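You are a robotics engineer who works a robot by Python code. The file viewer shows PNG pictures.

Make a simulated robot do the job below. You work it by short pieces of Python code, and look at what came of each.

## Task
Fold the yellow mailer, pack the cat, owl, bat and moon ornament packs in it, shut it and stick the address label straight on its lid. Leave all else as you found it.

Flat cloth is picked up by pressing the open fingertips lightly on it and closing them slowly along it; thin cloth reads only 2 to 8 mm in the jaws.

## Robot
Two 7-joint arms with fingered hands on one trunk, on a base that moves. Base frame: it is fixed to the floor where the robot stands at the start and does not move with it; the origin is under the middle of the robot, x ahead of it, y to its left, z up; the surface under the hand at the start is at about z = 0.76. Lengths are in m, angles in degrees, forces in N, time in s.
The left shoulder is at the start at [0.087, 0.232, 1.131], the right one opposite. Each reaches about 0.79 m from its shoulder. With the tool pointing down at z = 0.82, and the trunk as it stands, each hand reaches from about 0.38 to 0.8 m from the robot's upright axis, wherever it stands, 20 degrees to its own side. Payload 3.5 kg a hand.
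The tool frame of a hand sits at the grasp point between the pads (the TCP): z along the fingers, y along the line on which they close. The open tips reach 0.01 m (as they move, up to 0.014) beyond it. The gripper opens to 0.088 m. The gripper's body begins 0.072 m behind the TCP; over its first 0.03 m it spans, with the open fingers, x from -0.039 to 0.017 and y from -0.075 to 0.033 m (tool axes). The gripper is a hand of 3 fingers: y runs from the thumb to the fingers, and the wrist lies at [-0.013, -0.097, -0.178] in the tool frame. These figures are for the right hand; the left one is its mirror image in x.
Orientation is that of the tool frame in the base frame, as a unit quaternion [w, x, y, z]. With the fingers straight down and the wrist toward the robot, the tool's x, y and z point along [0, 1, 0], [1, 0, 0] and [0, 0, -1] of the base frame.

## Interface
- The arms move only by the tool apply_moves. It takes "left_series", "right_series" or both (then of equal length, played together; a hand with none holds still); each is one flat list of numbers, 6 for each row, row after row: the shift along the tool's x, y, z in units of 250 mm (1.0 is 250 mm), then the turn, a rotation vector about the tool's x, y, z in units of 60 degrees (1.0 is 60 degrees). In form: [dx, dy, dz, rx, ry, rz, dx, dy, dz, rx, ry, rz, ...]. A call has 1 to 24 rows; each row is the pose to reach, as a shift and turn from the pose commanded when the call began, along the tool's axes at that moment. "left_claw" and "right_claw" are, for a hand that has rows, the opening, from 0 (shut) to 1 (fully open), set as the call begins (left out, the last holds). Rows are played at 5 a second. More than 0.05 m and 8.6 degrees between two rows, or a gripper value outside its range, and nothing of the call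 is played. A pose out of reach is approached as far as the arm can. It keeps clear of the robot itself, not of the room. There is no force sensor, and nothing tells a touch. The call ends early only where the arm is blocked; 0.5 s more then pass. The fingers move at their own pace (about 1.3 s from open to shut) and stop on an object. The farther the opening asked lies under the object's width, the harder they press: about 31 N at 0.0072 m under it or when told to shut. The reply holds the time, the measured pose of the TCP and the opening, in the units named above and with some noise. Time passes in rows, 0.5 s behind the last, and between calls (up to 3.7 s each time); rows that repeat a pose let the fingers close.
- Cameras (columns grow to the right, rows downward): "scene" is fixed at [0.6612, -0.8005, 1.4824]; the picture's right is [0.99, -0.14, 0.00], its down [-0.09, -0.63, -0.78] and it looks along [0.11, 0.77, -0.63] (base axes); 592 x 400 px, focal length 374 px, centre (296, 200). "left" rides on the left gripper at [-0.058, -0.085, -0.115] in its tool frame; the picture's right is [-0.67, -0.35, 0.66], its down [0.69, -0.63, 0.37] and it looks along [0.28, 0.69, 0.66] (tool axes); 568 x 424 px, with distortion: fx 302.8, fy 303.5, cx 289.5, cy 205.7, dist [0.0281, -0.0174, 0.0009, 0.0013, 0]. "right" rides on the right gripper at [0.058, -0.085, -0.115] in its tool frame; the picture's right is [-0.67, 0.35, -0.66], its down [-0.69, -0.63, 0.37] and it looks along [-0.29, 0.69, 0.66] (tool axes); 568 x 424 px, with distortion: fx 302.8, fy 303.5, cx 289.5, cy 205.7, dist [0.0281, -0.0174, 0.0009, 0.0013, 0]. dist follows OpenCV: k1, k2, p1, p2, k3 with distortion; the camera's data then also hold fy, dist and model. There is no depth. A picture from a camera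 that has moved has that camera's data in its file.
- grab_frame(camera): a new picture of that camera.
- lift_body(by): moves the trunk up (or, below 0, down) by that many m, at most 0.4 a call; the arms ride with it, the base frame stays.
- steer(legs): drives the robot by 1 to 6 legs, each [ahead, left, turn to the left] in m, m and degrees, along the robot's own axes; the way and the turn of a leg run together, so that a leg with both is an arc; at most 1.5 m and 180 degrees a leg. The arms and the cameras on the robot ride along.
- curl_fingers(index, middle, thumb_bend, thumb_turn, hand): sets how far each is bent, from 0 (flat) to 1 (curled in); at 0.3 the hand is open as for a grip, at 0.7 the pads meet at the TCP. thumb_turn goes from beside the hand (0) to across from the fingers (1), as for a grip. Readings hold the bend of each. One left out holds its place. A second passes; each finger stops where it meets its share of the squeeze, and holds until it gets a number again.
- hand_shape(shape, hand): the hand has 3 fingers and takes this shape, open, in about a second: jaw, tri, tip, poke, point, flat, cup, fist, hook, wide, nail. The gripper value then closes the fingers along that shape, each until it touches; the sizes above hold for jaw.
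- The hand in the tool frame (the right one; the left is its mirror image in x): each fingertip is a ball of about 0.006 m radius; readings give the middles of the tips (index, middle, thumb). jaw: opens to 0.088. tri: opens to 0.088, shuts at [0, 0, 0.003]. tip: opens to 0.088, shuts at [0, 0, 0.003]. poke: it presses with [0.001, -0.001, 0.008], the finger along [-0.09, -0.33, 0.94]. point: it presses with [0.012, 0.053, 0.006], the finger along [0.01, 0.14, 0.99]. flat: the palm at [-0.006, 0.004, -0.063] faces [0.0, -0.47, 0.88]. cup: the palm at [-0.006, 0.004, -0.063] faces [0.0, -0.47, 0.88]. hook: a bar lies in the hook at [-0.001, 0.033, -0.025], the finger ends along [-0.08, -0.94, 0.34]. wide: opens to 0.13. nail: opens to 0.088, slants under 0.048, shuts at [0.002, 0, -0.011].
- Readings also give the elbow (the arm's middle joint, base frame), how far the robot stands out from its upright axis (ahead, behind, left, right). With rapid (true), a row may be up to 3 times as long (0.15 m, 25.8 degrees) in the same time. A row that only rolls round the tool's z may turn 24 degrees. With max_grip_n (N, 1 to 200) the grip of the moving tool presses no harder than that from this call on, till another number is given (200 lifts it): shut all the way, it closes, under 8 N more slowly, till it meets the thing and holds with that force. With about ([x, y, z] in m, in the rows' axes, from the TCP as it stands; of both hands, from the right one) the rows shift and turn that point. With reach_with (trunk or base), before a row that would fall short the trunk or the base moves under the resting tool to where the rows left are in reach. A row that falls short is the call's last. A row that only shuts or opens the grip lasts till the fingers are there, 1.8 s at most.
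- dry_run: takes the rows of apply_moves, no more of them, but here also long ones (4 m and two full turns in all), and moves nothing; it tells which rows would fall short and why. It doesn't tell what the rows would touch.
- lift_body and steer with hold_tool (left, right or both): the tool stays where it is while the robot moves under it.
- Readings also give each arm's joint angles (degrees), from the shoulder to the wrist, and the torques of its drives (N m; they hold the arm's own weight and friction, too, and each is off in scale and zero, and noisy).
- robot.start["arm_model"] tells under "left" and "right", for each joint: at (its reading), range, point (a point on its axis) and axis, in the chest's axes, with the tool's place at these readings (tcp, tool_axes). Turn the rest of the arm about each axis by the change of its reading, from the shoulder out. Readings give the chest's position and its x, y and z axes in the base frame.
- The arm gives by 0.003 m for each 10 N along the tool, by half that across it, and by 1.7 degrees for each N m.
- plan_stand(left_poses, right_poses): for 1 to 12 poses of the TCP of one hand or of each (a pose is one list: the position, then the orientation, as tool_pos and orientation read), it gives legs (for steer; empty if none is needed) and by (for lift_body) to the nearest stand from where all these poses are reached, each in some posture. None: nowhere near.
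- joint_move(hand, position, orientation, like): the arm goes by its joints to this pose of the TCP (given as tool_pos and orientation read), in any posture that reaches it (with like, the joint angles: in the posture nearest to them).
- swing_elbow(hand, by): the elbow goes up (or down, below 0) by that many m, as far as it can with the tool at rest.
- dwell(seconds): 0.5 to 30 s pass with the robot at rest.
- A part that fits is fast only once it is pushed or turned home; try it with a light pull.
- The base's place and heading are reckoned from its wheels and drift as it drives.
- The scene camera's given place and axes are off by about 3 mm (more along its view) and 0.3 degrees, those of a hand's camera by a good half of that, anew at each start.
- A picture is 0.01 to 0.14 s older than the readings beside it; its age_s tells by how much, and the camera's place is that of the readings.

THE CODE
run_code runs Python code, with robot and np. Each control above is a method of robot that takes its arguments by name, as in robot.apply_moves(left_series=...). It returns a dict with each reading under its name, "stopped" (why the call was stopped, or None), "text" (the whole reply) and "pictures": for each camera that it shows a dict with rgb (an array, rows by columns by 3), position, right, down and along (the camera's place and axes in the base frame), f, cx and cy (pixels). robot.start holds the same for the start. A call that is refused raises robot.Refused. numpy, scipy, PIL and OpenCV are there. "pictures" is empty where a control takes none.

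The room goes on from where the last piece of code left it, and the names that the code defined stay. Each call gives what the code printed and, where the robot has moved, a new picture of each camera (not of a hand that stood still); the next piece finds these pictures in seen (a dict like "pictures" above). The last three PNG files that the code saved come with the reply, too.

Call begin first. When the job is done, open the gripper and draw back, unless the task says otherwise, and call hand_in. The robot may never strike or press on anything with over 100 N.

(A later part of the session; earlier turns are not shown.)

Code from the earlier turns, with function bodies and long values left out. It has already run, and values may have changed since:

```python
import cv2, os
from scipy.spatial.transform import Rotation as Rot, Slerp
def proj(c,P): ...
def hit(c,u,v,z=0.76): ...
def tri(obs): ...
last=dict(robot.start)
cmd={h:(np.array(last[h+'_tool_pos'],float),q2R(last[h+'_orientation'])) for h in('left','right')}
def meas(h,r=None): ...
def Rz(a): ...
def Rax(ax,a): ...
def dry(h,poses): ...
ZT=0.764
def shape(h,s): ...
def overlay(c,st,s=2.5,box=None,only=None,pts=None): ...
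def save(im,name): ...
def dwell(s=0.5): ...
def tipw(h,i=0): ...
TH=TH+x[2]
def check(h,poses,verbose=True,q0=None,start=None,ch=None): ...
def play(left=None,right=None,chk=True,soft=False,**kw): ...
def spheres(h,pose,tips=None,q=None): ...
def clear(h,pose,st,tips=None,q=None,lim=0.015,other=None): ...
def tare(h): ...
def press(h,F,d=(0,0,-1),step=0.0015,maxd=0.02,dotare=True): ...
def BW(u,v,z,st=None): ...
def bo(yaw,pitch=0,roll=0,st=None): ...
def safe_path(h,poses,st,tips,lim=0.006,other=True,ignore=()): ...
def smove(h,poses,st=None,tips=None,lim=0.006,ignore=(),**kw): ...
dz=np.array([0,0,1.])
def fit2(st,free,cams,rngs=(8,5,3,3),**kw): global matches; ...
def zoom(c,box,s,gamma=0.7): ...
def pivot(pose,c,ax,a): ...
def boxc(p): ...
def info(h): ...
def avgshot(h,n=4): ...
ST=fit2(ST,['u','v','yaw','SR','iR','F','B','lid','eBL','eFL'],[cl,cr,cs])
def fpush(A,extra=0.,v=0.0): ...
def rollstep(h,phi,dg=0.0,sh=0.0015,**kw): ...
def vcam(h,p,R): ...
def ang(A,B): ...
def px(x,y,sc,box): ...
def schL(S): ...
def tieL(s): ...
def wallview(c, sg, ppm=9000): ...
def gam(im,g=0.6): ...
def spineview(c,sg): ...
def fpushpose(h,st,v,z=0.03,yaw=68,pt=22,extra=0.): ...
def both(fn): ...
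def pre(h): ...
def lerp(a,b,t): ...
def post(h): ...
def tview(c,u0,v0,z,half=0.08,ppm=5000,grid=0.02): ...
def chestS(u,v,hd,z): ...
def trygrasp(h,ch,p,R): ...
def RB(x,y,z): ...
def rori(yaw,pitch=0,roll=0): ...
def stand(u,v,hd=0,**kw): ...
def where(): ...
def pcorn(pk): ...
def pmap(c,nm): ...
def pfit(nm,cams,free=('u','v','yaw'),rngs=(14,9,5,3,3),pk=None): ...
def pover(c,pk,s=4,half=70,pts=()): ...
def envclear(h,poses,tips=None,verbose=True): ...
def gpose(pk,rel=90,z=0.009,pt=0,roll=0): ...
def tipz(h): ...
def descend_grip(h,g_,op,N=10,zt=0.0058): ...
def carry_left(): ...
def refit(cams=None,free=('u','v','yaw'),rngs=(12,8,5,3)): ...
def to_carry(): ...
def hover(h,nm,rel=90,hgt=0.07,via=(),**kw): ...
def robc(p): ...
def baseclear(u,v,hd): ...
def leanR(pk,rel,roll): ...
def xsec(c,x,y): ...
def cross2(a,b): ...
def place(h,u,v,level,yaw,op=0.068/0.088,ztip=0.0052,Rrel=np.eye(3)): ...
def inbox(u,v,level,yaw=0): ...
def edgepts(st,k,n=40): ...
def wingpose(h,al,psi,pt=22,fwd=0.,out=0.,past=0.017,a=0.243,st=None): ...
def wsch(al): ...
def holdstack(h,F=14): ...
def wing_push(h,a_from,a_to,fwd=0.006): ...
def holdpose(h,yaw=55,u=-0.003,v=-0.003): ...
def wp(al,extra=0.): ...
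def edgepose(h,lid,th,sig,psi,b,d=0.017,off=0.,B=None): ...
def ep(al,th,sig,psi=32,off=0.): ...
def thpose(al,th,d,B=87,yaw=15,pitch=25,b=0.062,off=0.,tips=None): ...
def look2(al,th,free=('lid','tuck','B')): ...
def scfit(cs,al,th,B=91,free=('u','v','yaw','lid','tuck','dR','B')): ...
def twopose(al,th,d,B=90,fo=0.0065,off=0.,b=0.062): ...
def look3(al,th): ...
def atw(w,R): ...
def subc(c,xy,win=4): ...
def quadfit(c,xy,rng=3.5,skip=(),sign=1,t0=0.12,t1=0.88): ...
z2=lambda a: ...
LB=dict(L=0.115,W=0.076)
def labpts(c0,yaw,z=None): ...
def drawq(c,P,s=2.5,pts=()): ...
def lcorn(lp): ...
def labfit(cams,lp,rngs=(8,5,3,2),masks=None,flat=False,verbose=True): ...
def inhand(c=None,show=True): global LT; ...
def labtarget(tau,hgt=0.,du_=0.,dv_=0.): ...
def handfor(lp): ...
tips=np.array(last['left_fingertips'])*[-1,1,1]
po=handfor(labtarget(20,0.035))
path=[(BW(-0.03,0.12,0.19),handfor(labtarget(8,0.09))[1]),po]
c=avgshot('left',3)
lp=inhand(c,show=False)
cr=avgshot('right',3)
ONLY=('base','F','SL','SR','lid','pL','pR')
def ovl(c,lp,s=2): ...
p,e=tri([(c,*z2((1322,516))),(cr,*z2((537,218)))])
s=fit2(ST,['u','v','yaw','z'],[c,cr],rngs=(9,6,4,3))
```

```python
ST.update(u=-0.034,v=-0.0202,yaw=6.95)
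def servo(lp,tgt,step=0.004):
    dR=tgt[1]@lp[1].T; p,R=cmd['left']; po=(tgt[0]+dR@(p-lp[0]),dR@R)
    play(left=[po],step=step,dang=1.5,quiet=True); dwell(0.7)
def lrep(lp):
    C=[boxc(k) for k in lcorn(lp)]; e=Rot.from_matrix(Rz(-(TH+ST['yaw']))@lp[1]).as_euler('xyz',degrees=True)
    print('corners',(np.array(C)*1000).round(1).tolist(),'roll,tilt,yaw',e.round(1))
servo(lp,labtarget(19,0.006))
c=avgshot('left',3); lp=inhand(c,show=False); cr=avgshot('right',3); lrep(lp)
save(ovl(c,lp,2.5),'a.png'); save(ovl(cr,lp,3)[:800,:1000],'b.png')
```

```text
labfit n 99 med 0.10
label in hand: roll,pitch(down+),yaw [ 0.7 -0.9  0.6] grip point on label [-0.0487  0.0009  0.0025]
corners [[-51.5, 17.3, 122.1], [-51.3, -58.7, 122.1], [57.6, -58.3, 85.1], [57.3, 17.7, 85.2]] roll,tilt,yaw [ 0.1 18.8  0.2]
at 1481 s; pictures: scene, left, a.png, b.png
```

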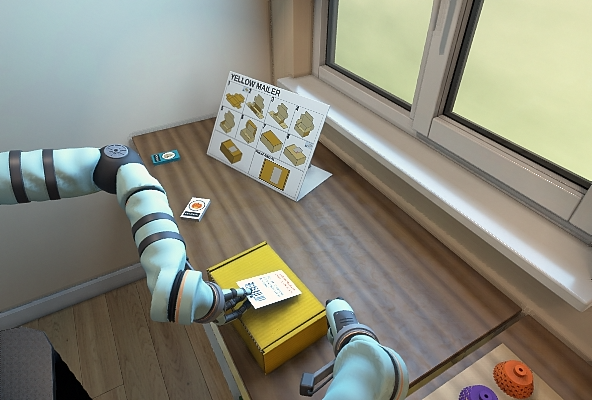

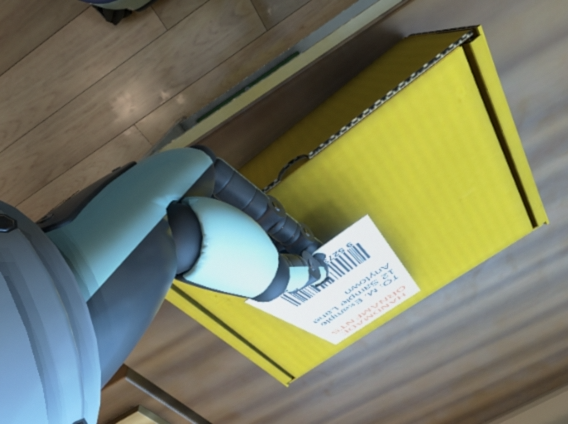

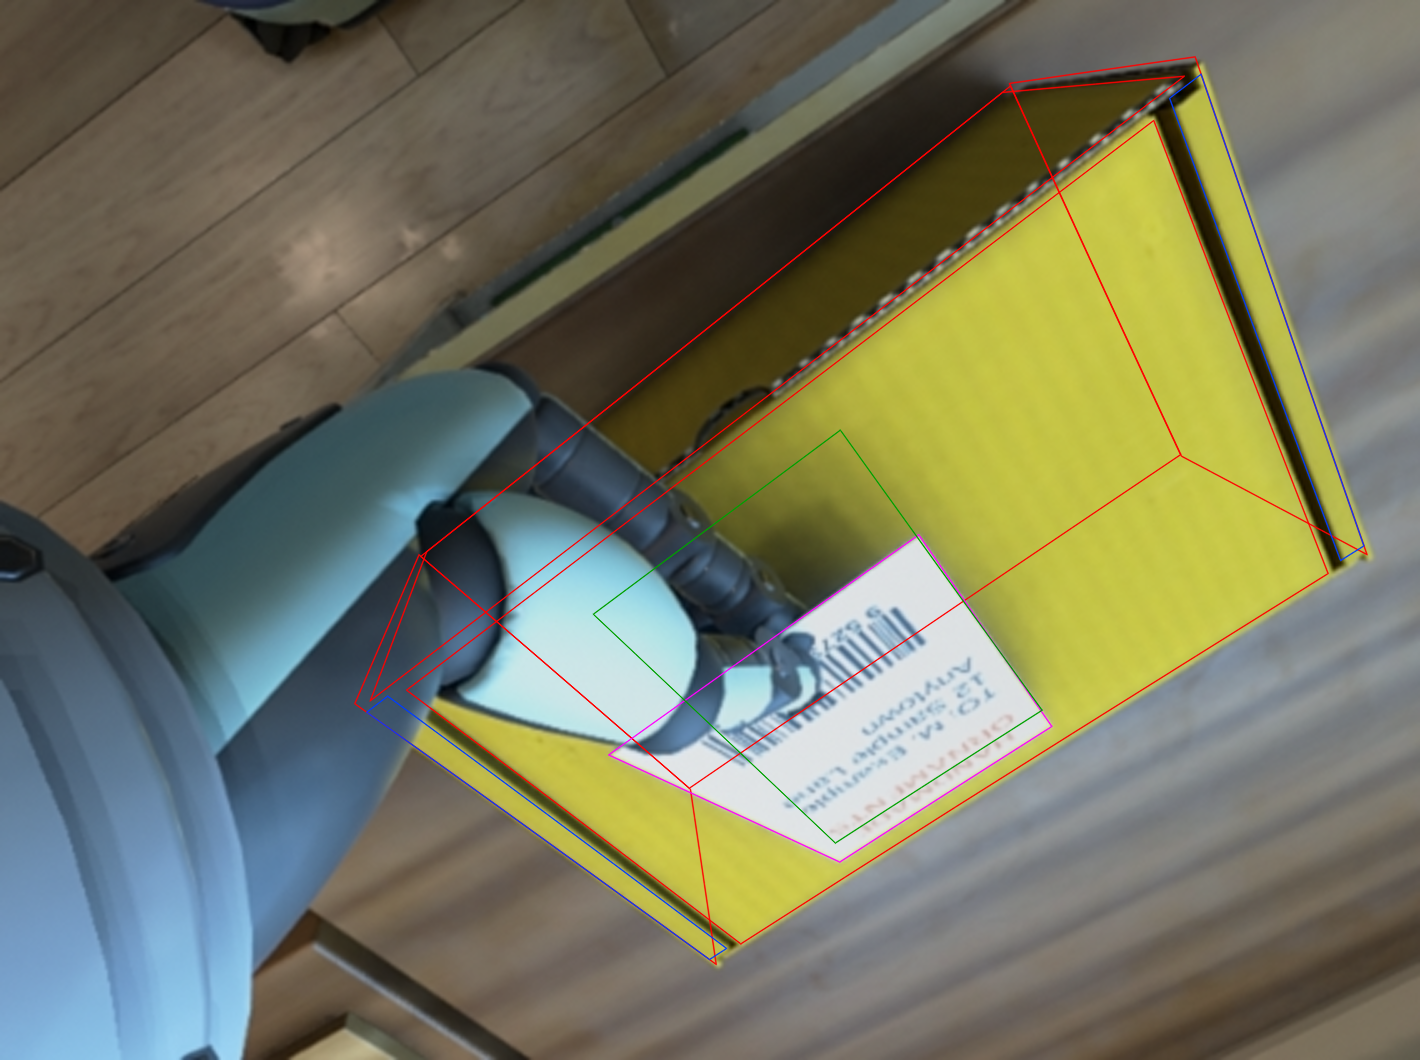

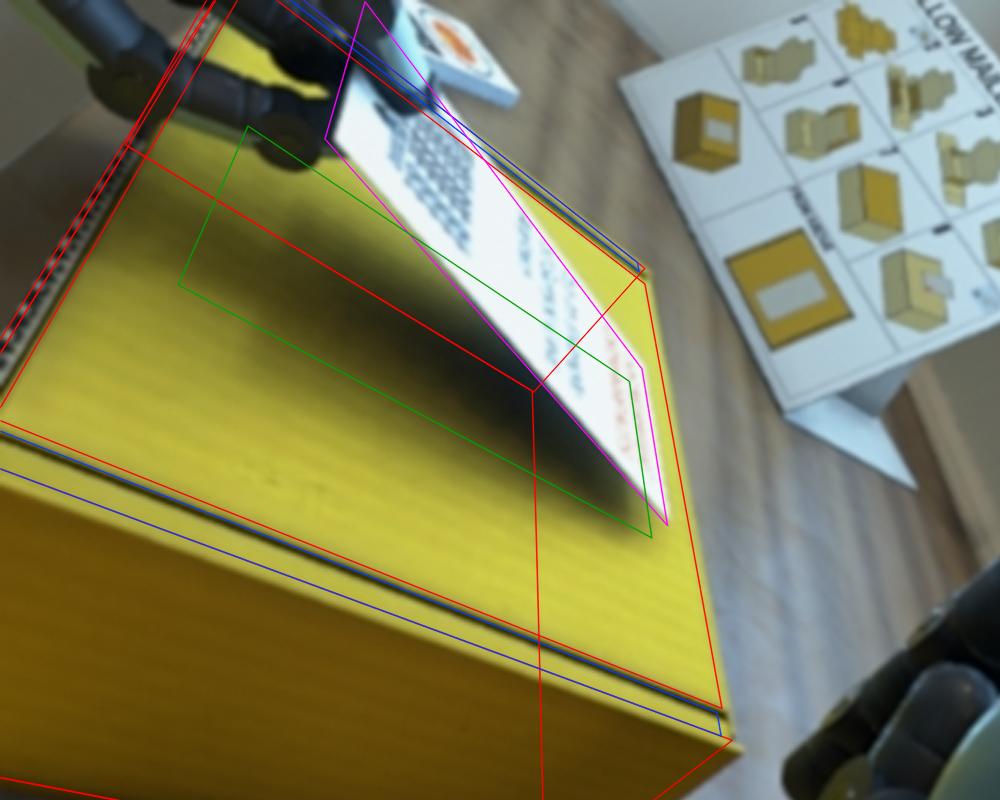

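```python
servo(lp,labtarget(19,-0.002,0.001,0.0005),step=0.0015)
c=avgshot('left',3); lp=inhand(c,show=False); cr=avgshot('right',3); lrep(lp)
save(ovl(c,lp,2.5),'a.png'); save(np.hstack([ovl(cr,lp,3)[:800,:850],zoom(cr,(0,0,568,424),3)[:800,:850]]),'b.png')
```

```text
labfit n 99 med 0.10
label in hand: roll,pitch(down+),yaw [ 1.3 -1.   0.6] grip point on label [-0.0505  0.0005  0.0018]
corners [[-50.3, 21.1, 112.9], [-50.8, -54.9, 112.1], [58.1, -55.2, 75.2], [58.6, 20.8, 76.0]] roll,tilt,yaw [ 0.6 18.7 -0.2]
at 1484 s; pictures: scene, left, a.png, b.png
```

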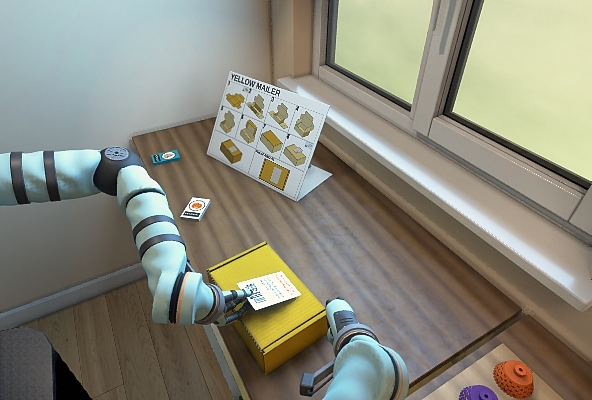

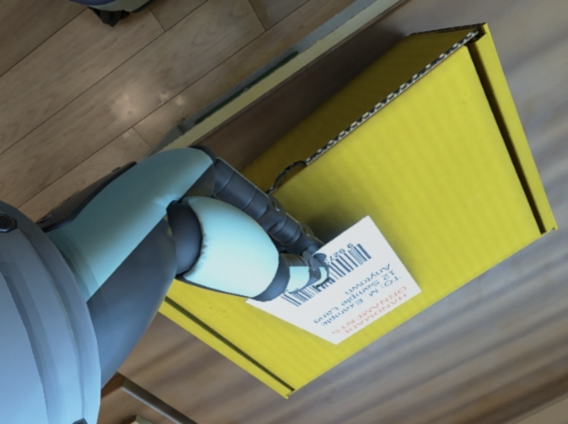

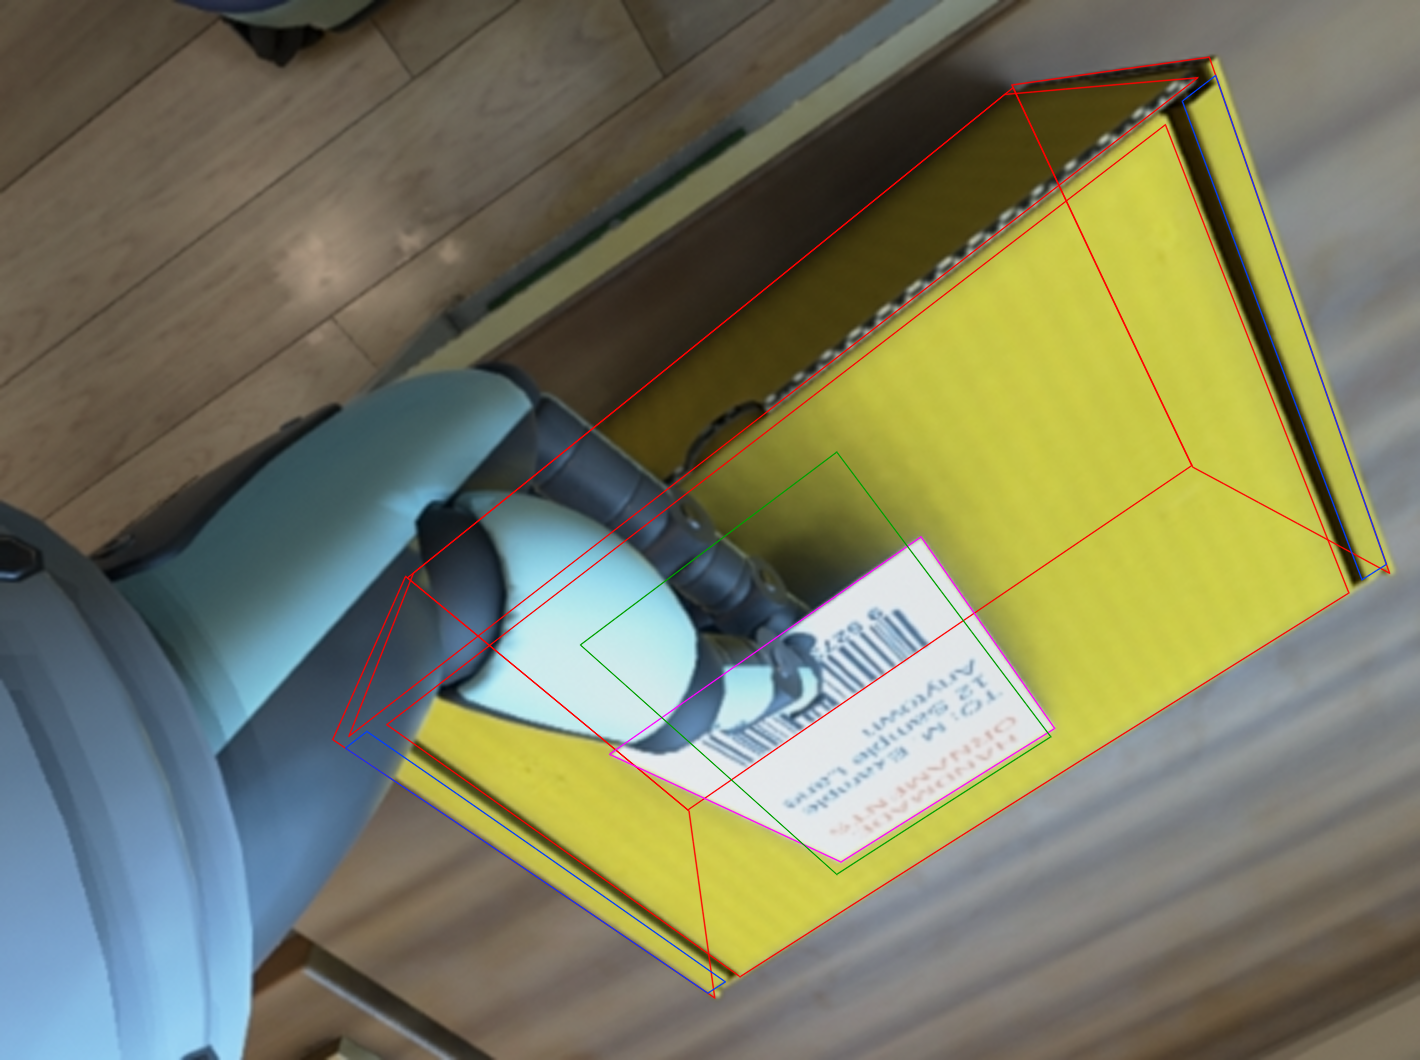

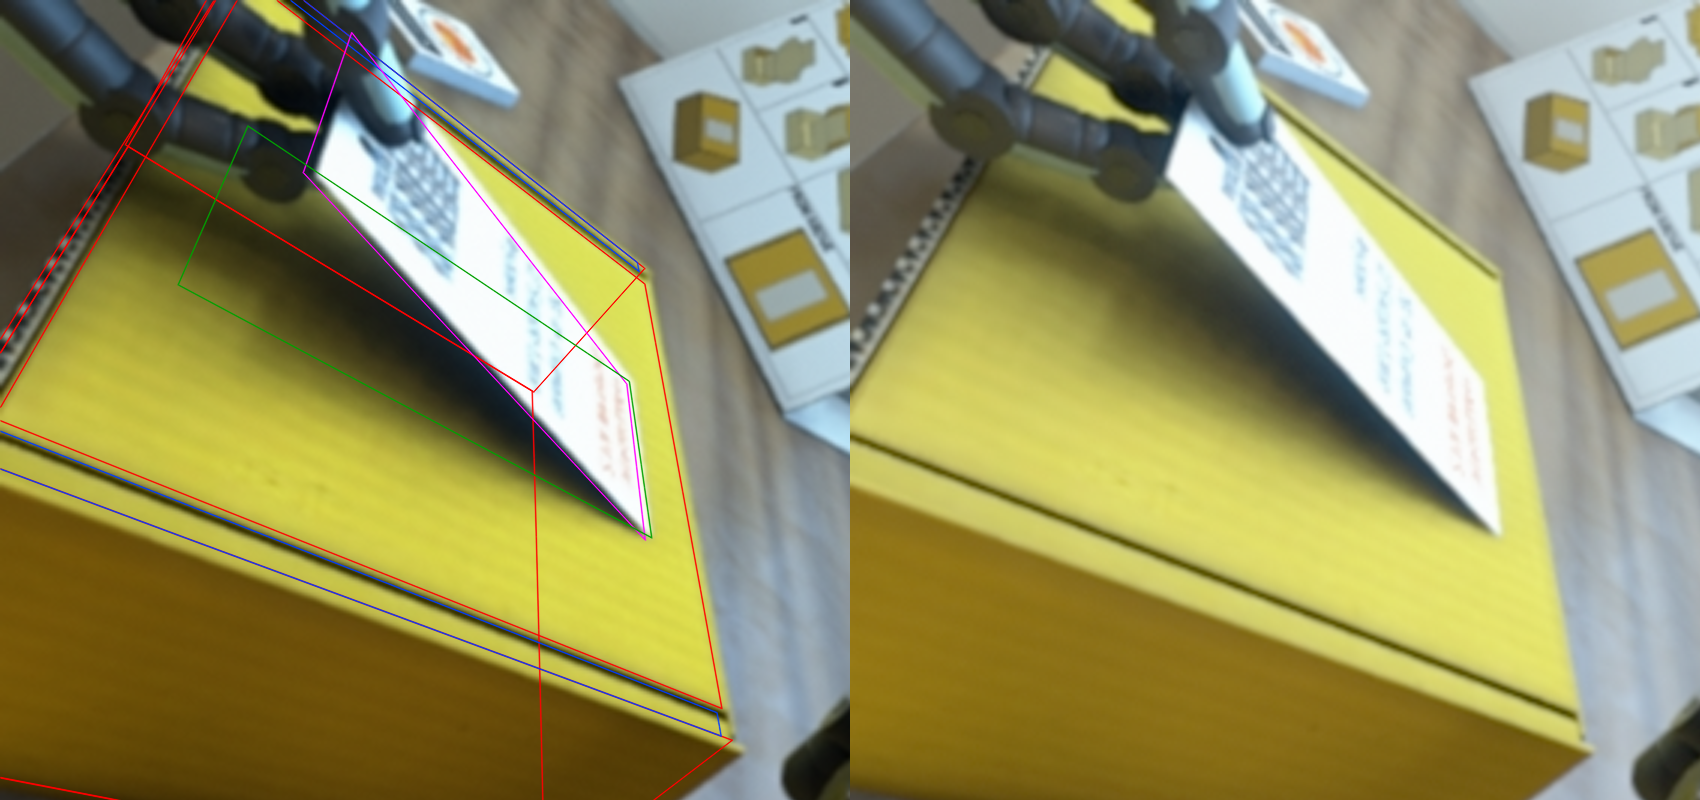

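```python
TP=np.array(last['right_fingertips']); print(TP)
Rp_=bo(62,20)
def pk(u,v,z,R=None): R=Rp_ if R is None else R; return (BW(u,v,z)-R@TP[0],R)
path=[pk(0.05,-0.10,0.12),pk(0.051,-0.018,0.105),pk(0.051,-0.018,0.094)]
OS=spheres('left',meas('left'),None,last['left_joint angles'])
print(clear('right',pk(0.051,-0.018,0.085),ST,TP,None,0.05,OS))
smove('right',path,tips=TP,lim=0.006,quiet=True,step=0.012); dwell(0.7); tare('right'); info('right')
c=avgshot('left',3); lp=inhand(c,show=False); cr=avgshot('right',3); lrep(lp)
tp=tipw('right',0)
save(np.hstack([drawq(c,lcorn(lp),3,[tp,tp-0.009*dz])[500:1200,700:1500],drawq(cr,lcorn(lp),3,[tp,tp-0.009*dz])[300:1000,300:1100]]),'a.png')
```

```text
[[ 0.0023  0.001   0.0029]
 [-0.0075 -0.0029 -0.04  ]
 [ 0.0055 -0.0015 -0.0343]]
{'index-lid': 2, 'index-B': 20, 'thumb-lid': 27, 'middle-lid': 35, 'middle-B': 37, 'thumb-dR': 46, 'thumb-pR': 48, 'thumb-iR': 48, 'thumb-B': 49, 'cam-OTHER': 49}
tips [[52.0, -21.0, 96.0], [51.0, -42.0, 134.0], [42.0, -33.0, 130.0]] bend [0.71, 0.93, 1.0, 1.0] F [0. 0. 0.] err [ 0.5 -3.2  1.5]
labfit n 99 med 0.10
label in hand: roll,pitch(down+),yaw [ 1.4 -0.9  0.7] grip point on label [-0.05    0.0024  0.0021]
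corners [[-50.8, 19.6, 112.9], [-51.2, -56.4, 111.9], [57.7, -56.5, 74.9], [58.1, 19.5, 75.9]] roll,tilt,yaw [ 0.8 18.8 -0.1]
at 1487 s; pictures: scene, right, a.png
```

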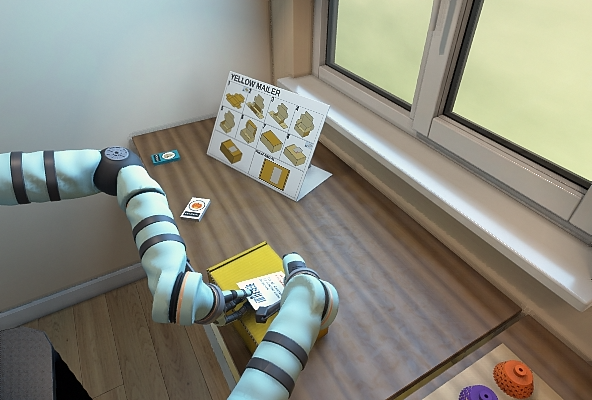

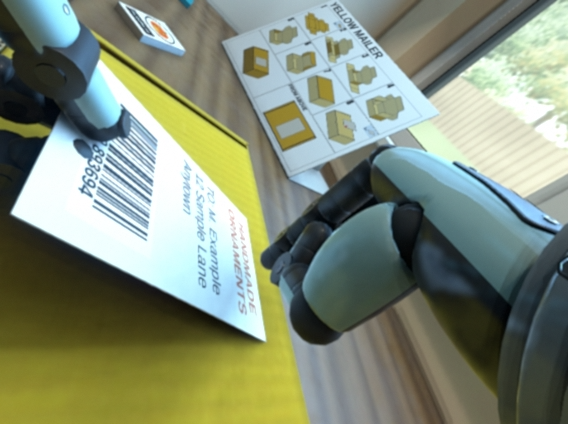

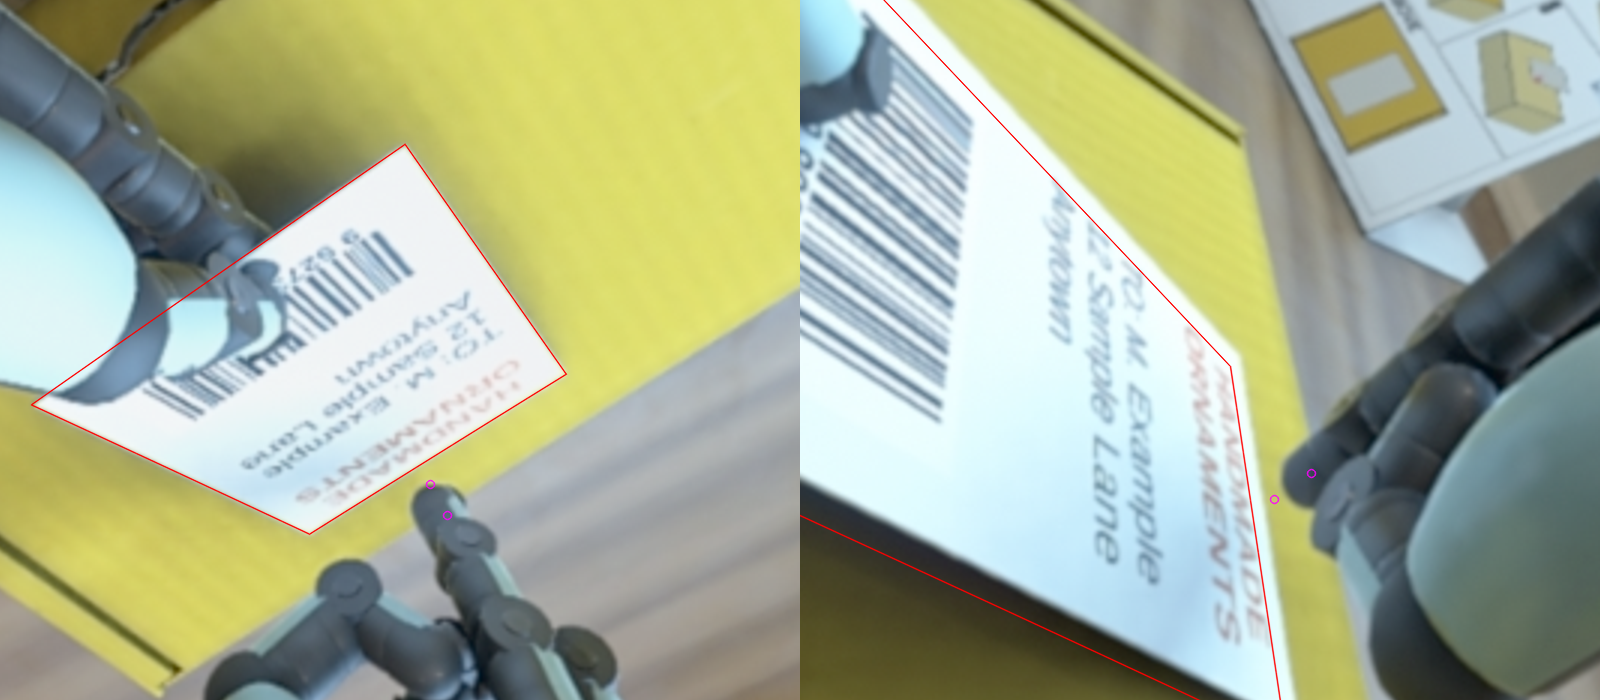

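```python
play(right=[pk(0.0505,-0.016,0.091)],step=0.003,quiet=True); dwell(0.5)
press('right',6,step=0.001,maxd=0.014); info('right')
c=avgshot('left',3); lp=inhand(c,show=False); cr=avgshot('right',3); lrep(lp); print(last['left_fingertips'])
tp=tipw('right',0)
save(np.hstack([drawq(c,lcorn(lp),3,[tp])[500:1200,700:1500],zoom(cr,(0,0,568,424),2.5)[200:900,0:900]]),'a.png')
```

```text
press right moved 11.0 mm F [-5.1 -4.   9.1] cmd [ 0.0195 -0.0326  0.0824] meas [ 0.0206 -0.0347  0.0871] [[0.0018, 0.002, 0.0024], [-0.0075, -0.0029, -0.04], [0.0055, -0.0015, -0.0343]]
tips [[52.0, -18.0, 86.0], [51.0, -39.0, 123.0], [41.0, -30.0, 119.0]] bend [0.71, 0.93, 1.0, 1.0] F [-5.5 -3.3  9.1] err [ 0.9 -2.2  4.7]
labfit n 91 med 0.07
label in hand: roll,pitch(down+),yaw [ 0.8 -0.6  0.7] grip point on label [-0.0501  0.0024  0.0022]
corners [[-51.1, 19.6, 112.6], [-51.3, -56.4, 112.4], [57.4, -56.5, 74.8], [57.5, 19.5, 75.0]] roll,tilt,yaw [ 0.2 19.1 -0.1]
[[-0.0051, 0.0033, 0.0042], [0.0085, 0.0044, 0.0027], [0.0003, -0.0066, 0.0037]]
at 1494 s; pictures: scene, right, a.png
```

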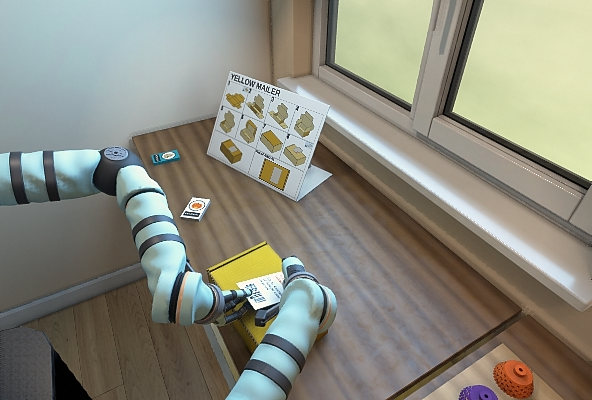

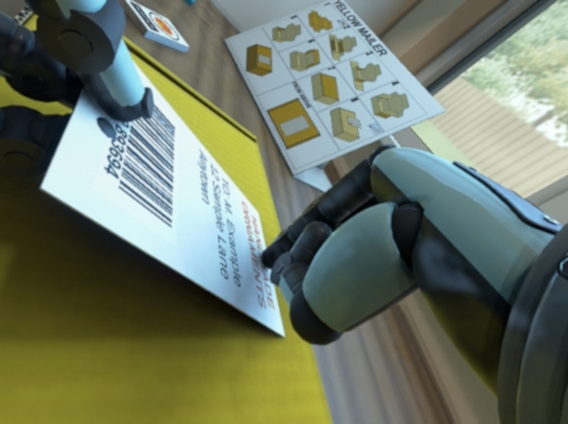

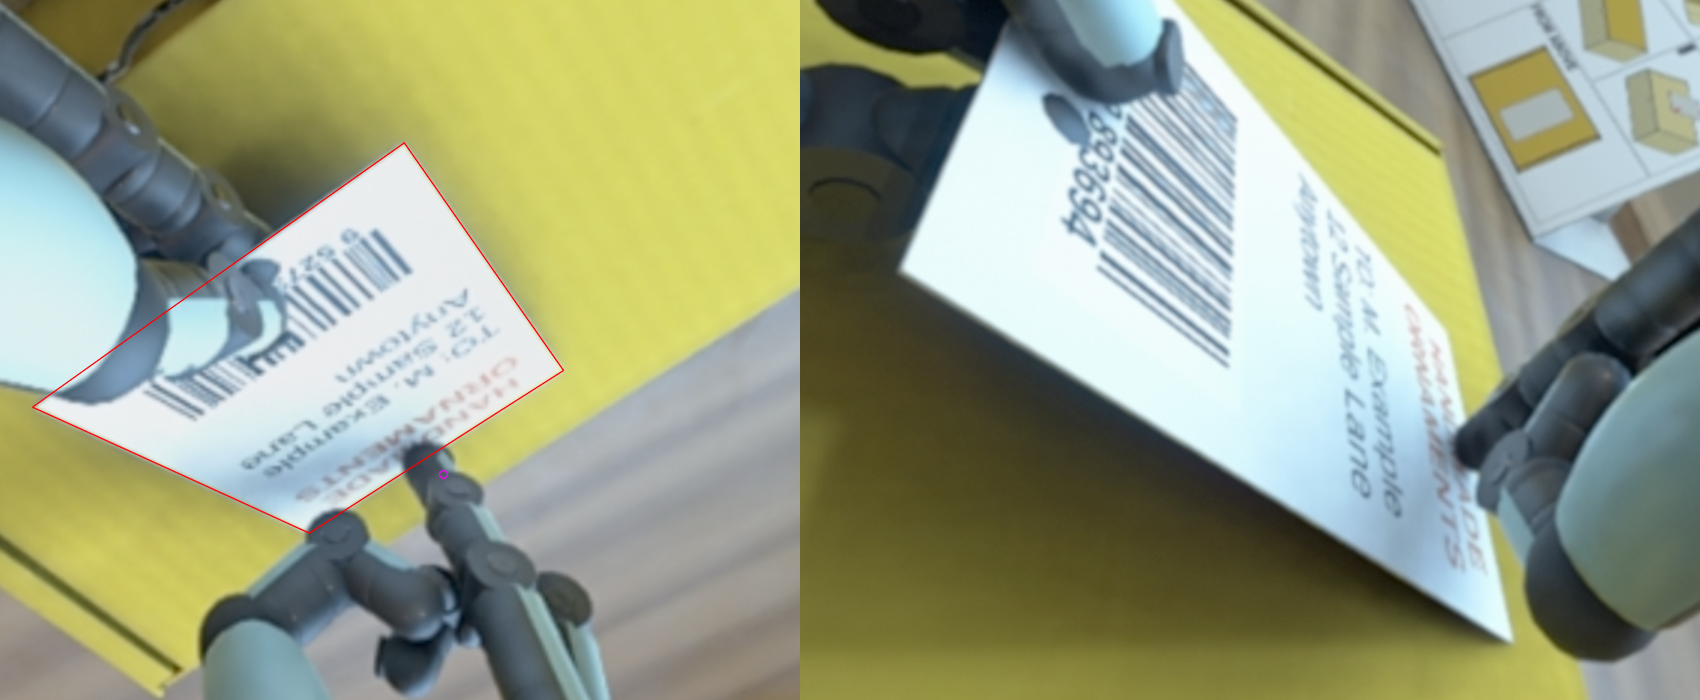

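```python
BU=Rz(TH+ST['yaw'])@np.array([1.,0,0]); BV=Rz(TH+ST['yaw'])@np.array([0,1.,0])
play(left=[cmd['left']],lc=0.12,quiet=True); dwell(0.8); print(last['left_fingertips']); info('right')
c1=avgshot('right',2)
p,R=cmd['left']; play(left=[(p-0.028*BU-0.002*dz,R)],step=0.0015,quiet=True); dwell(0.8); info('right'); info('left')
c=avgshot('left',3); cr=avgshot('right',3)
save(np.hstack([zoom(c1,(0,0,568,424),1.5),zoom(cr,(0,0,568,424),1.5)]),'b.png'); save(ovl(c,labtarget(0,-0.003),2.5),'a.png')
```

```text
[[-0.0054, 0.0114, 0.0028], [0.0093, 0.0126, 0.0032], [-0.0003, -0.0123, 0.0018]]
tips [[48.0, -25.0, 82.0], [52.0, -41.0, 121.0], [41.0, -32.0, 115.0]] bend [0.74, 0.93, 1.0, 1.0] F [-2.8 -2.6  3.1] err [ 1.1 -3.4  1.8]
tips [[48.0, -24.0, 82.0], [52.0, -41.0, 121.0], [41.0, -34.0, 115.0]] bend [0.73, 0.93, 1.0, 1.0] F [-3.1 -2.3  3. ] err [ 1.3 -3.4  1.7]
tips [[-76.0, -12.0, 100.0], [-73.0, -26.0, 98.0], [-68.0, -17.0, 123.0]] bend [0.66, 0.65, 0.64, 1.0] F [ 4.1 10.6 -1.5] err [ 0.5 -3.   1.1]
at 1502 s; pictures: scene, left, b.png, a.png
```

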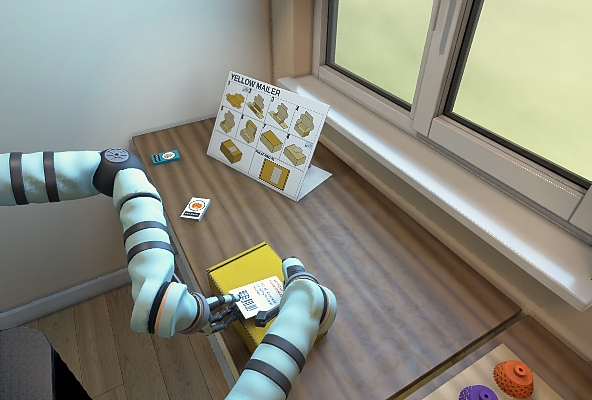

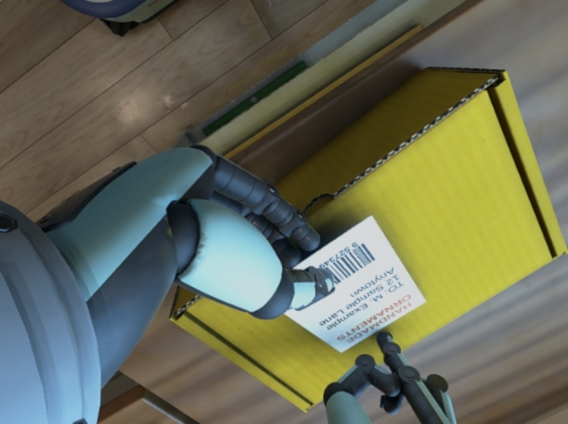

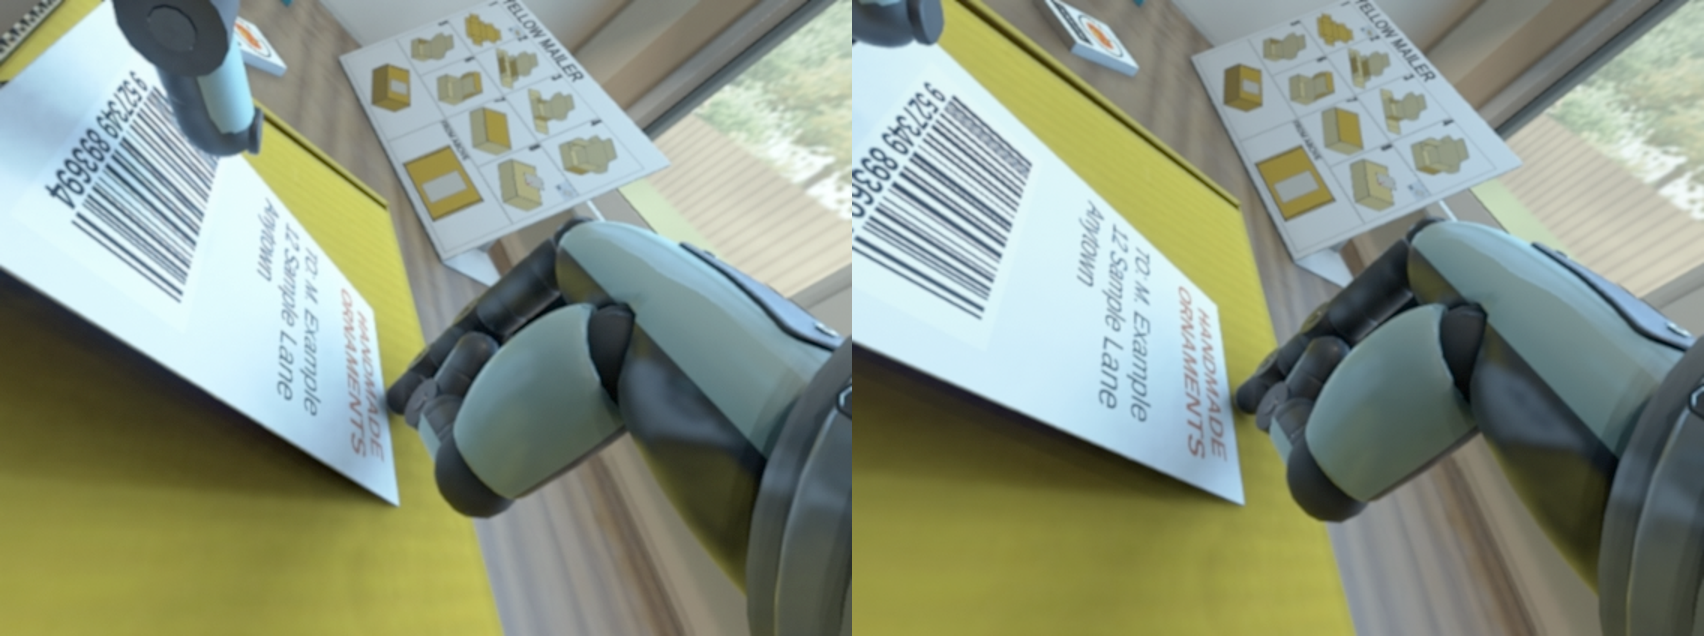

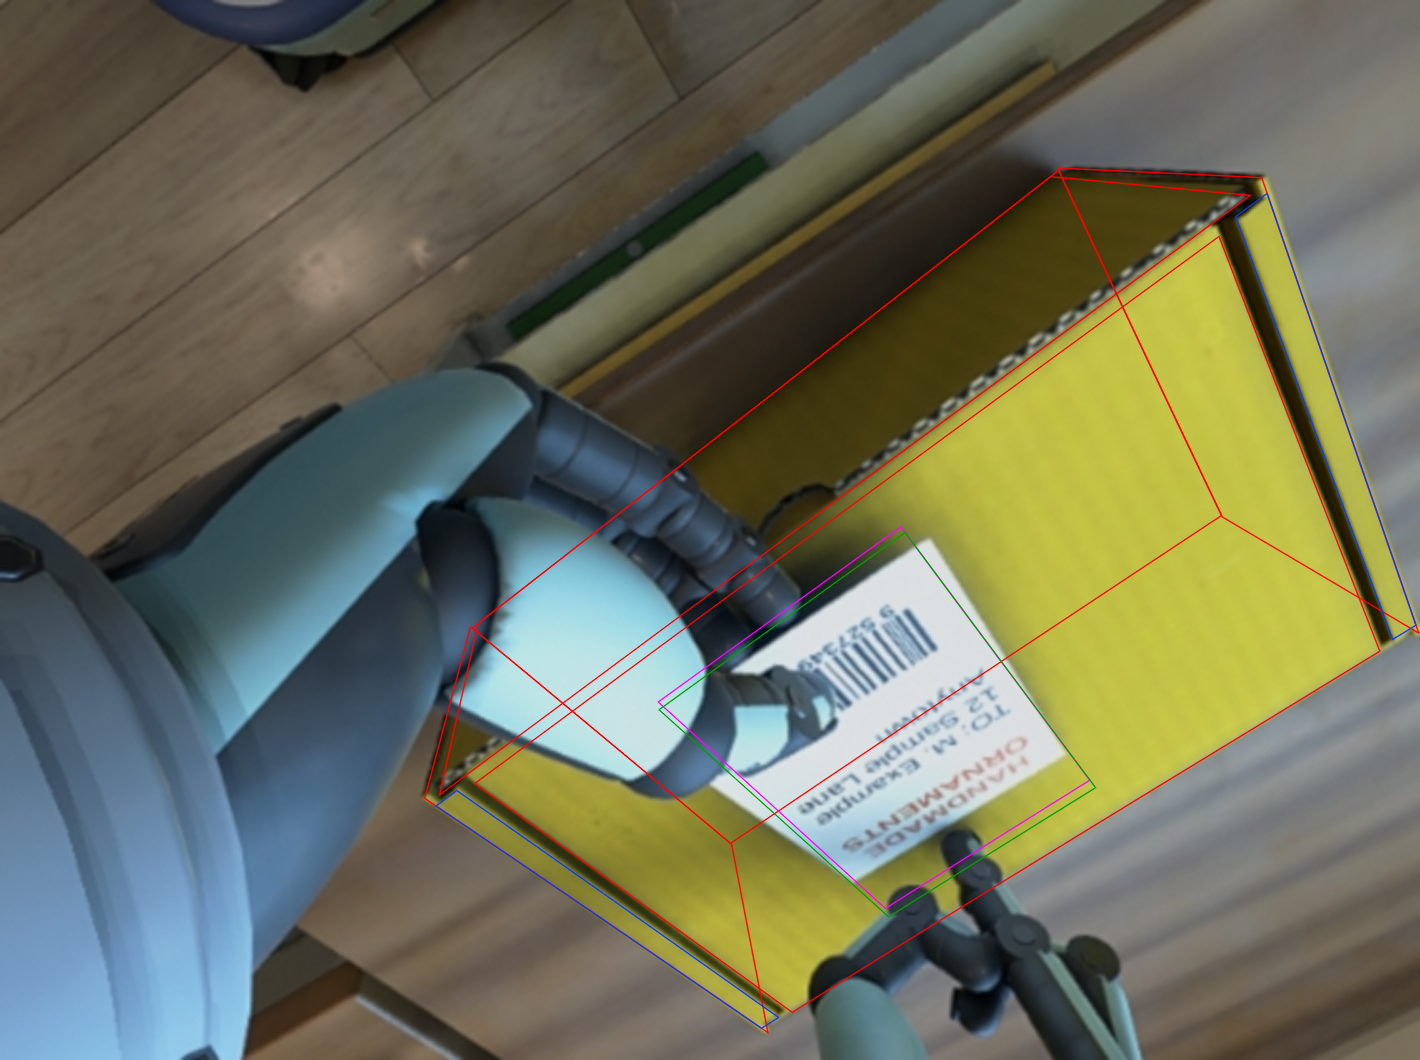

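```python
Rl=Rz(TH+ST['yaw'])@Rax([0,1,0],13); lp0=(BW(0.039,-0.018,0.0755)-Rl@np.array([LB['L']/2,0,0]),Rl)
THM2=np.array([[0,300],[100,180],[210,140],[270,215],[295,262],[338,268],[340,295],[300,315],[255,322],[0,420]],np.float32)
lp=labfit([c],lp0,masks=[THM2],rngs=(12,8,5,3,2)); lrep(lp)
lpr=labfit([cr],lp,rngs=(12,8,5,3,2)); lrep(lpr)
print([((tipw('left',i)-lp[0])@lp[1]).round(4) for i in range(3)])
cs=avgshot('scene',3)
save(np.hstack([drawq(c,lcorn(lp),3,[tipw('left',i) for i in range(3)])[500:1200,700:1500],drawq(cr,lcorn(lpr),2)[0:700,0:800]]),'a.png'); save(zoom(cs,(190,250,310,350),8),'b.png')
```

```text
labfit n 99 med 0.09
corners [[-69.6, 21.2, 102.2], [-72.2, -54.7, 101.8], [39.6, -58.4, 75.2], [42.2, 17.5, 75.6]] roll,tilt,yaw [ 0.3 13.4 -1.9]
labfit n 82 med 0.04
corners [[-69.2, 22.8, 102.8], [-72.1, -53.2, 102.9], [39.9, -57.5, 77.4], [42.8, 18.5, 77.3]] roll,tilt,yaw [-0.1 12.8 -2.2]
[array([-0.0621,  0.0045, -0.0029]), array([-0.0585, -0.0097, -0.0041]), array([-0.0593, -0.    ,  0.0207])]
at 1502 s; pictures: a.png, b.png
```

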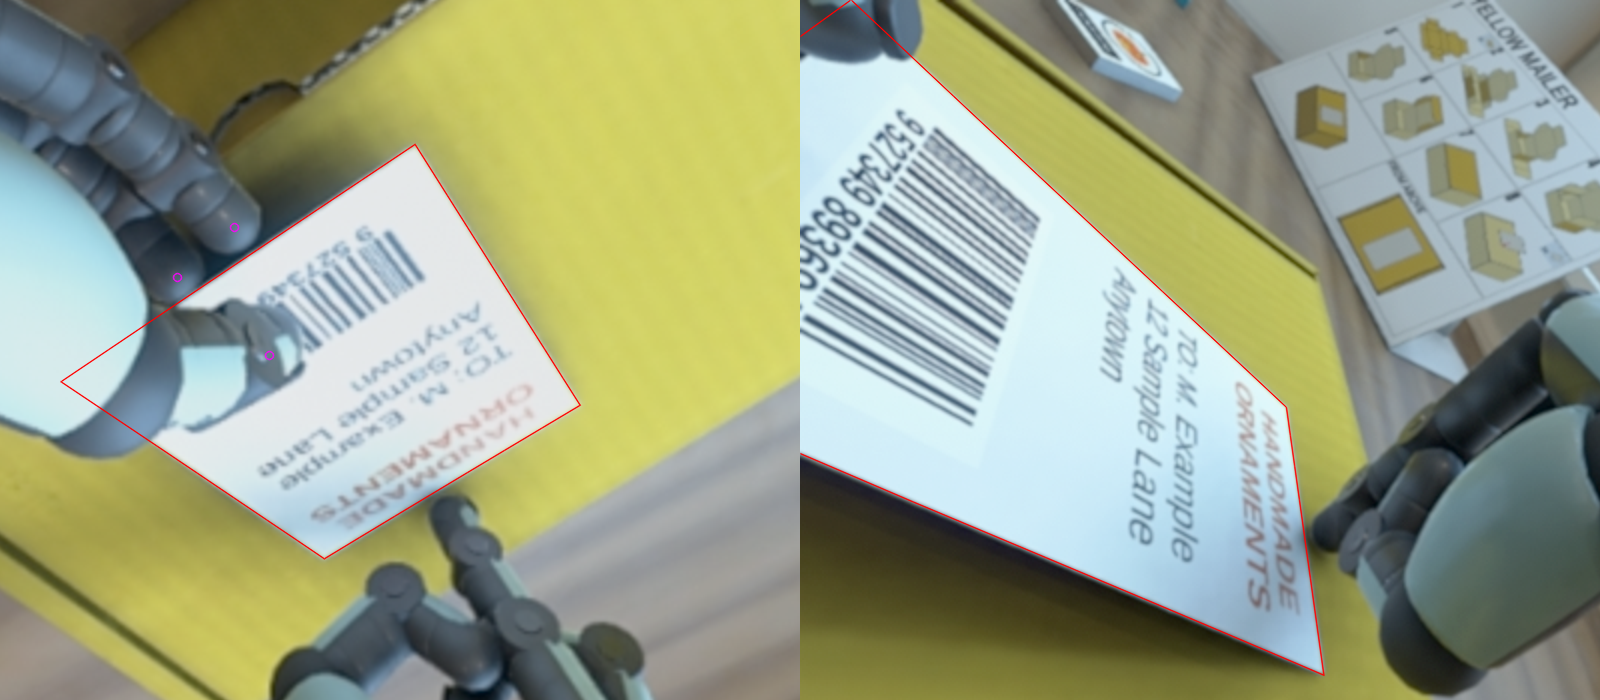

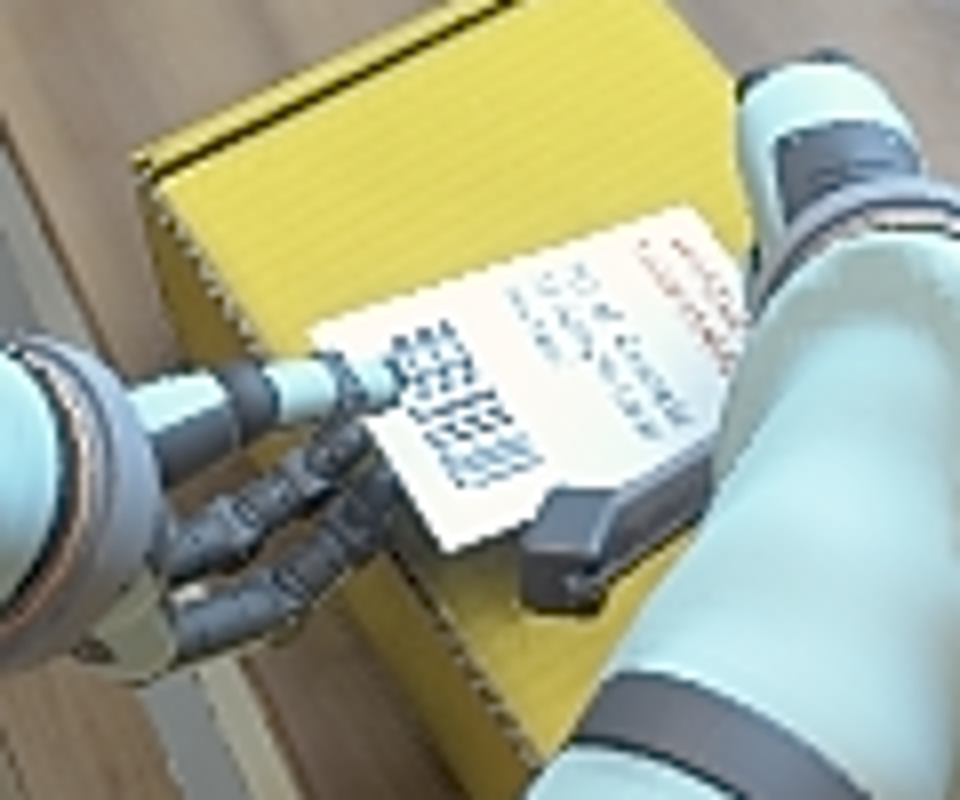

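```python
p,R=cmd['left']; play(left=[(p+0.011*BU+0.0015*dz+0.001*BV,R)],step=0.001,quiet=True); dwell(0.6)
c=avgshot('left',3); lp=labfit([c],lp,masks=[THM2],rngs=(12,8,5,3,2)); lrep(lp); print([((tipw('left',i)-lp[0])@lp[1]).round(4) for i in range(3)])
save(drawq(c,lcorn(lp),3,[tipw('left',i) for i in range(3)])[500:1200,700:1500],'a.png')
```

```text
labfit n 76 med 0.06
corners [[-63.8, 21.9, 107.0], [-67.1, -54.1, 106.6], [43.8, -58.7, 76.3], [47.0, 17.3, 76.6]] roll,tilt,yaw [ 0.3 15.3 -2.4]
[array([-0.0556,  0.0043, -0.0062]), array([-0.0518, -0.0099, -0.0073]), array([-0.0536, -0.0002,  0.0176])]
at 1505 s; pictures: scene, left, a.png
```

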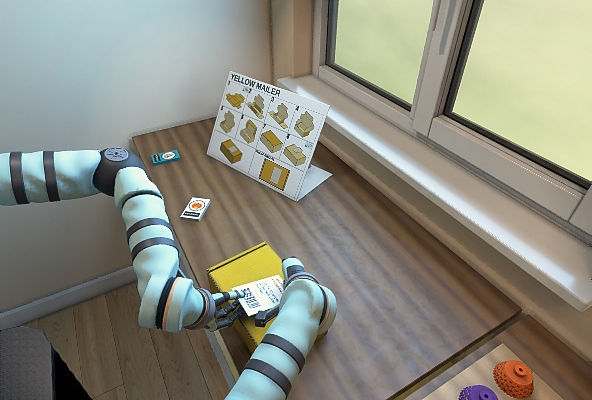

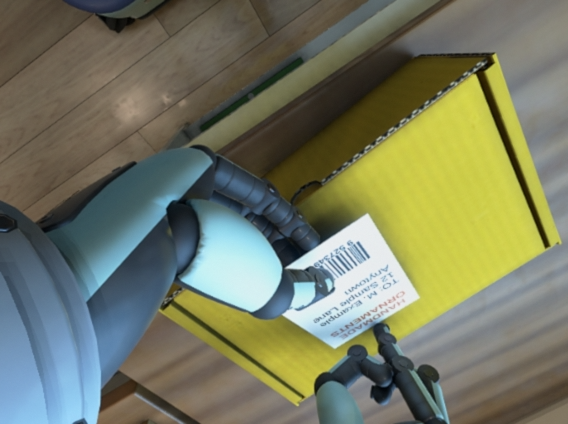

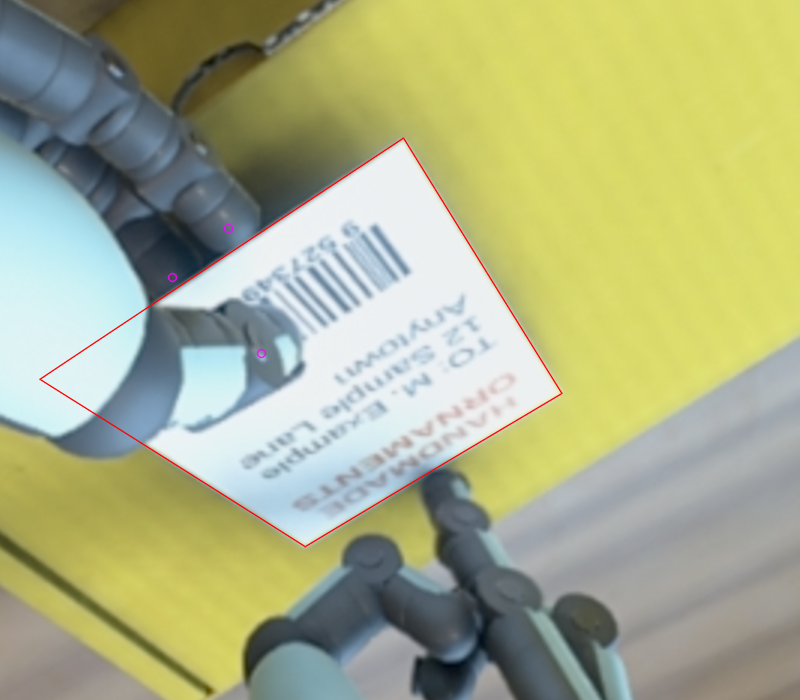

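```python
p,R=cmd['left']; tl=np.mean(np.array(last['left_fingertips'])[:2],0); m=p+R@tl
R2=Rz(-13)@R; po1=(p+0.003*BU,R); po2=(m+0.0035*BU+0.002*BV+0.001*dz-R2@tl,R2)
tipsL=np.array(last['left_fingertips'])*[-1,1,1]; OS=spheres('right',meas('right'),None,last['right_joint angles'])
print(clear('left',po2,ST,tipsL,None,0.03,OS)); check('left',[po1,po2])
play(left=[po1,po2],step=0.001,dang=0.8,quiet=True); dwell(0.6)
c=avgshot('left',3); lp=labfit([c],lp,masks=[THM2],rngs=(12,8,5,3,2)); lrep(lp); print([((tipw('left',i)-lp[0])@lp[1]).round(4) for i in range(3)])
save(drawq(c,lcorn(lp),3,[tipw('left',i) for i in range(3)])[500:1200,700:1500],'a.png')
```

```text
{'middle-F': 9, 'middle-lid': 11, 'middle-tuck': 11, 'index-F': 12, 'index-lid': 14, 'index-tuck': 14}
check left min margin 40 at [  85.   29.  -87.  104.   77. -104.  -45.] max err 0.0000 end [  85.   29.  -87.  104.   77. -104.  -45.]
labfit n 97 med 0.09
corners [[-61.9, 22.4, 109.1], [-66.4, -53.5, 108.9], [43.8, -59.9, 76.6], [48.3, 16.0, 76.8]] roll,tilt,yaw [ 0.2 16.3 -3.3]
[array([-0.0523,  0.0073, -0.005 ]), array([-0.0515, -0.0073, -0.0068]), array([-0.0517,  0.0012,  0.0185])]
at 1511 s; pictures: scene, left, a.png
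```

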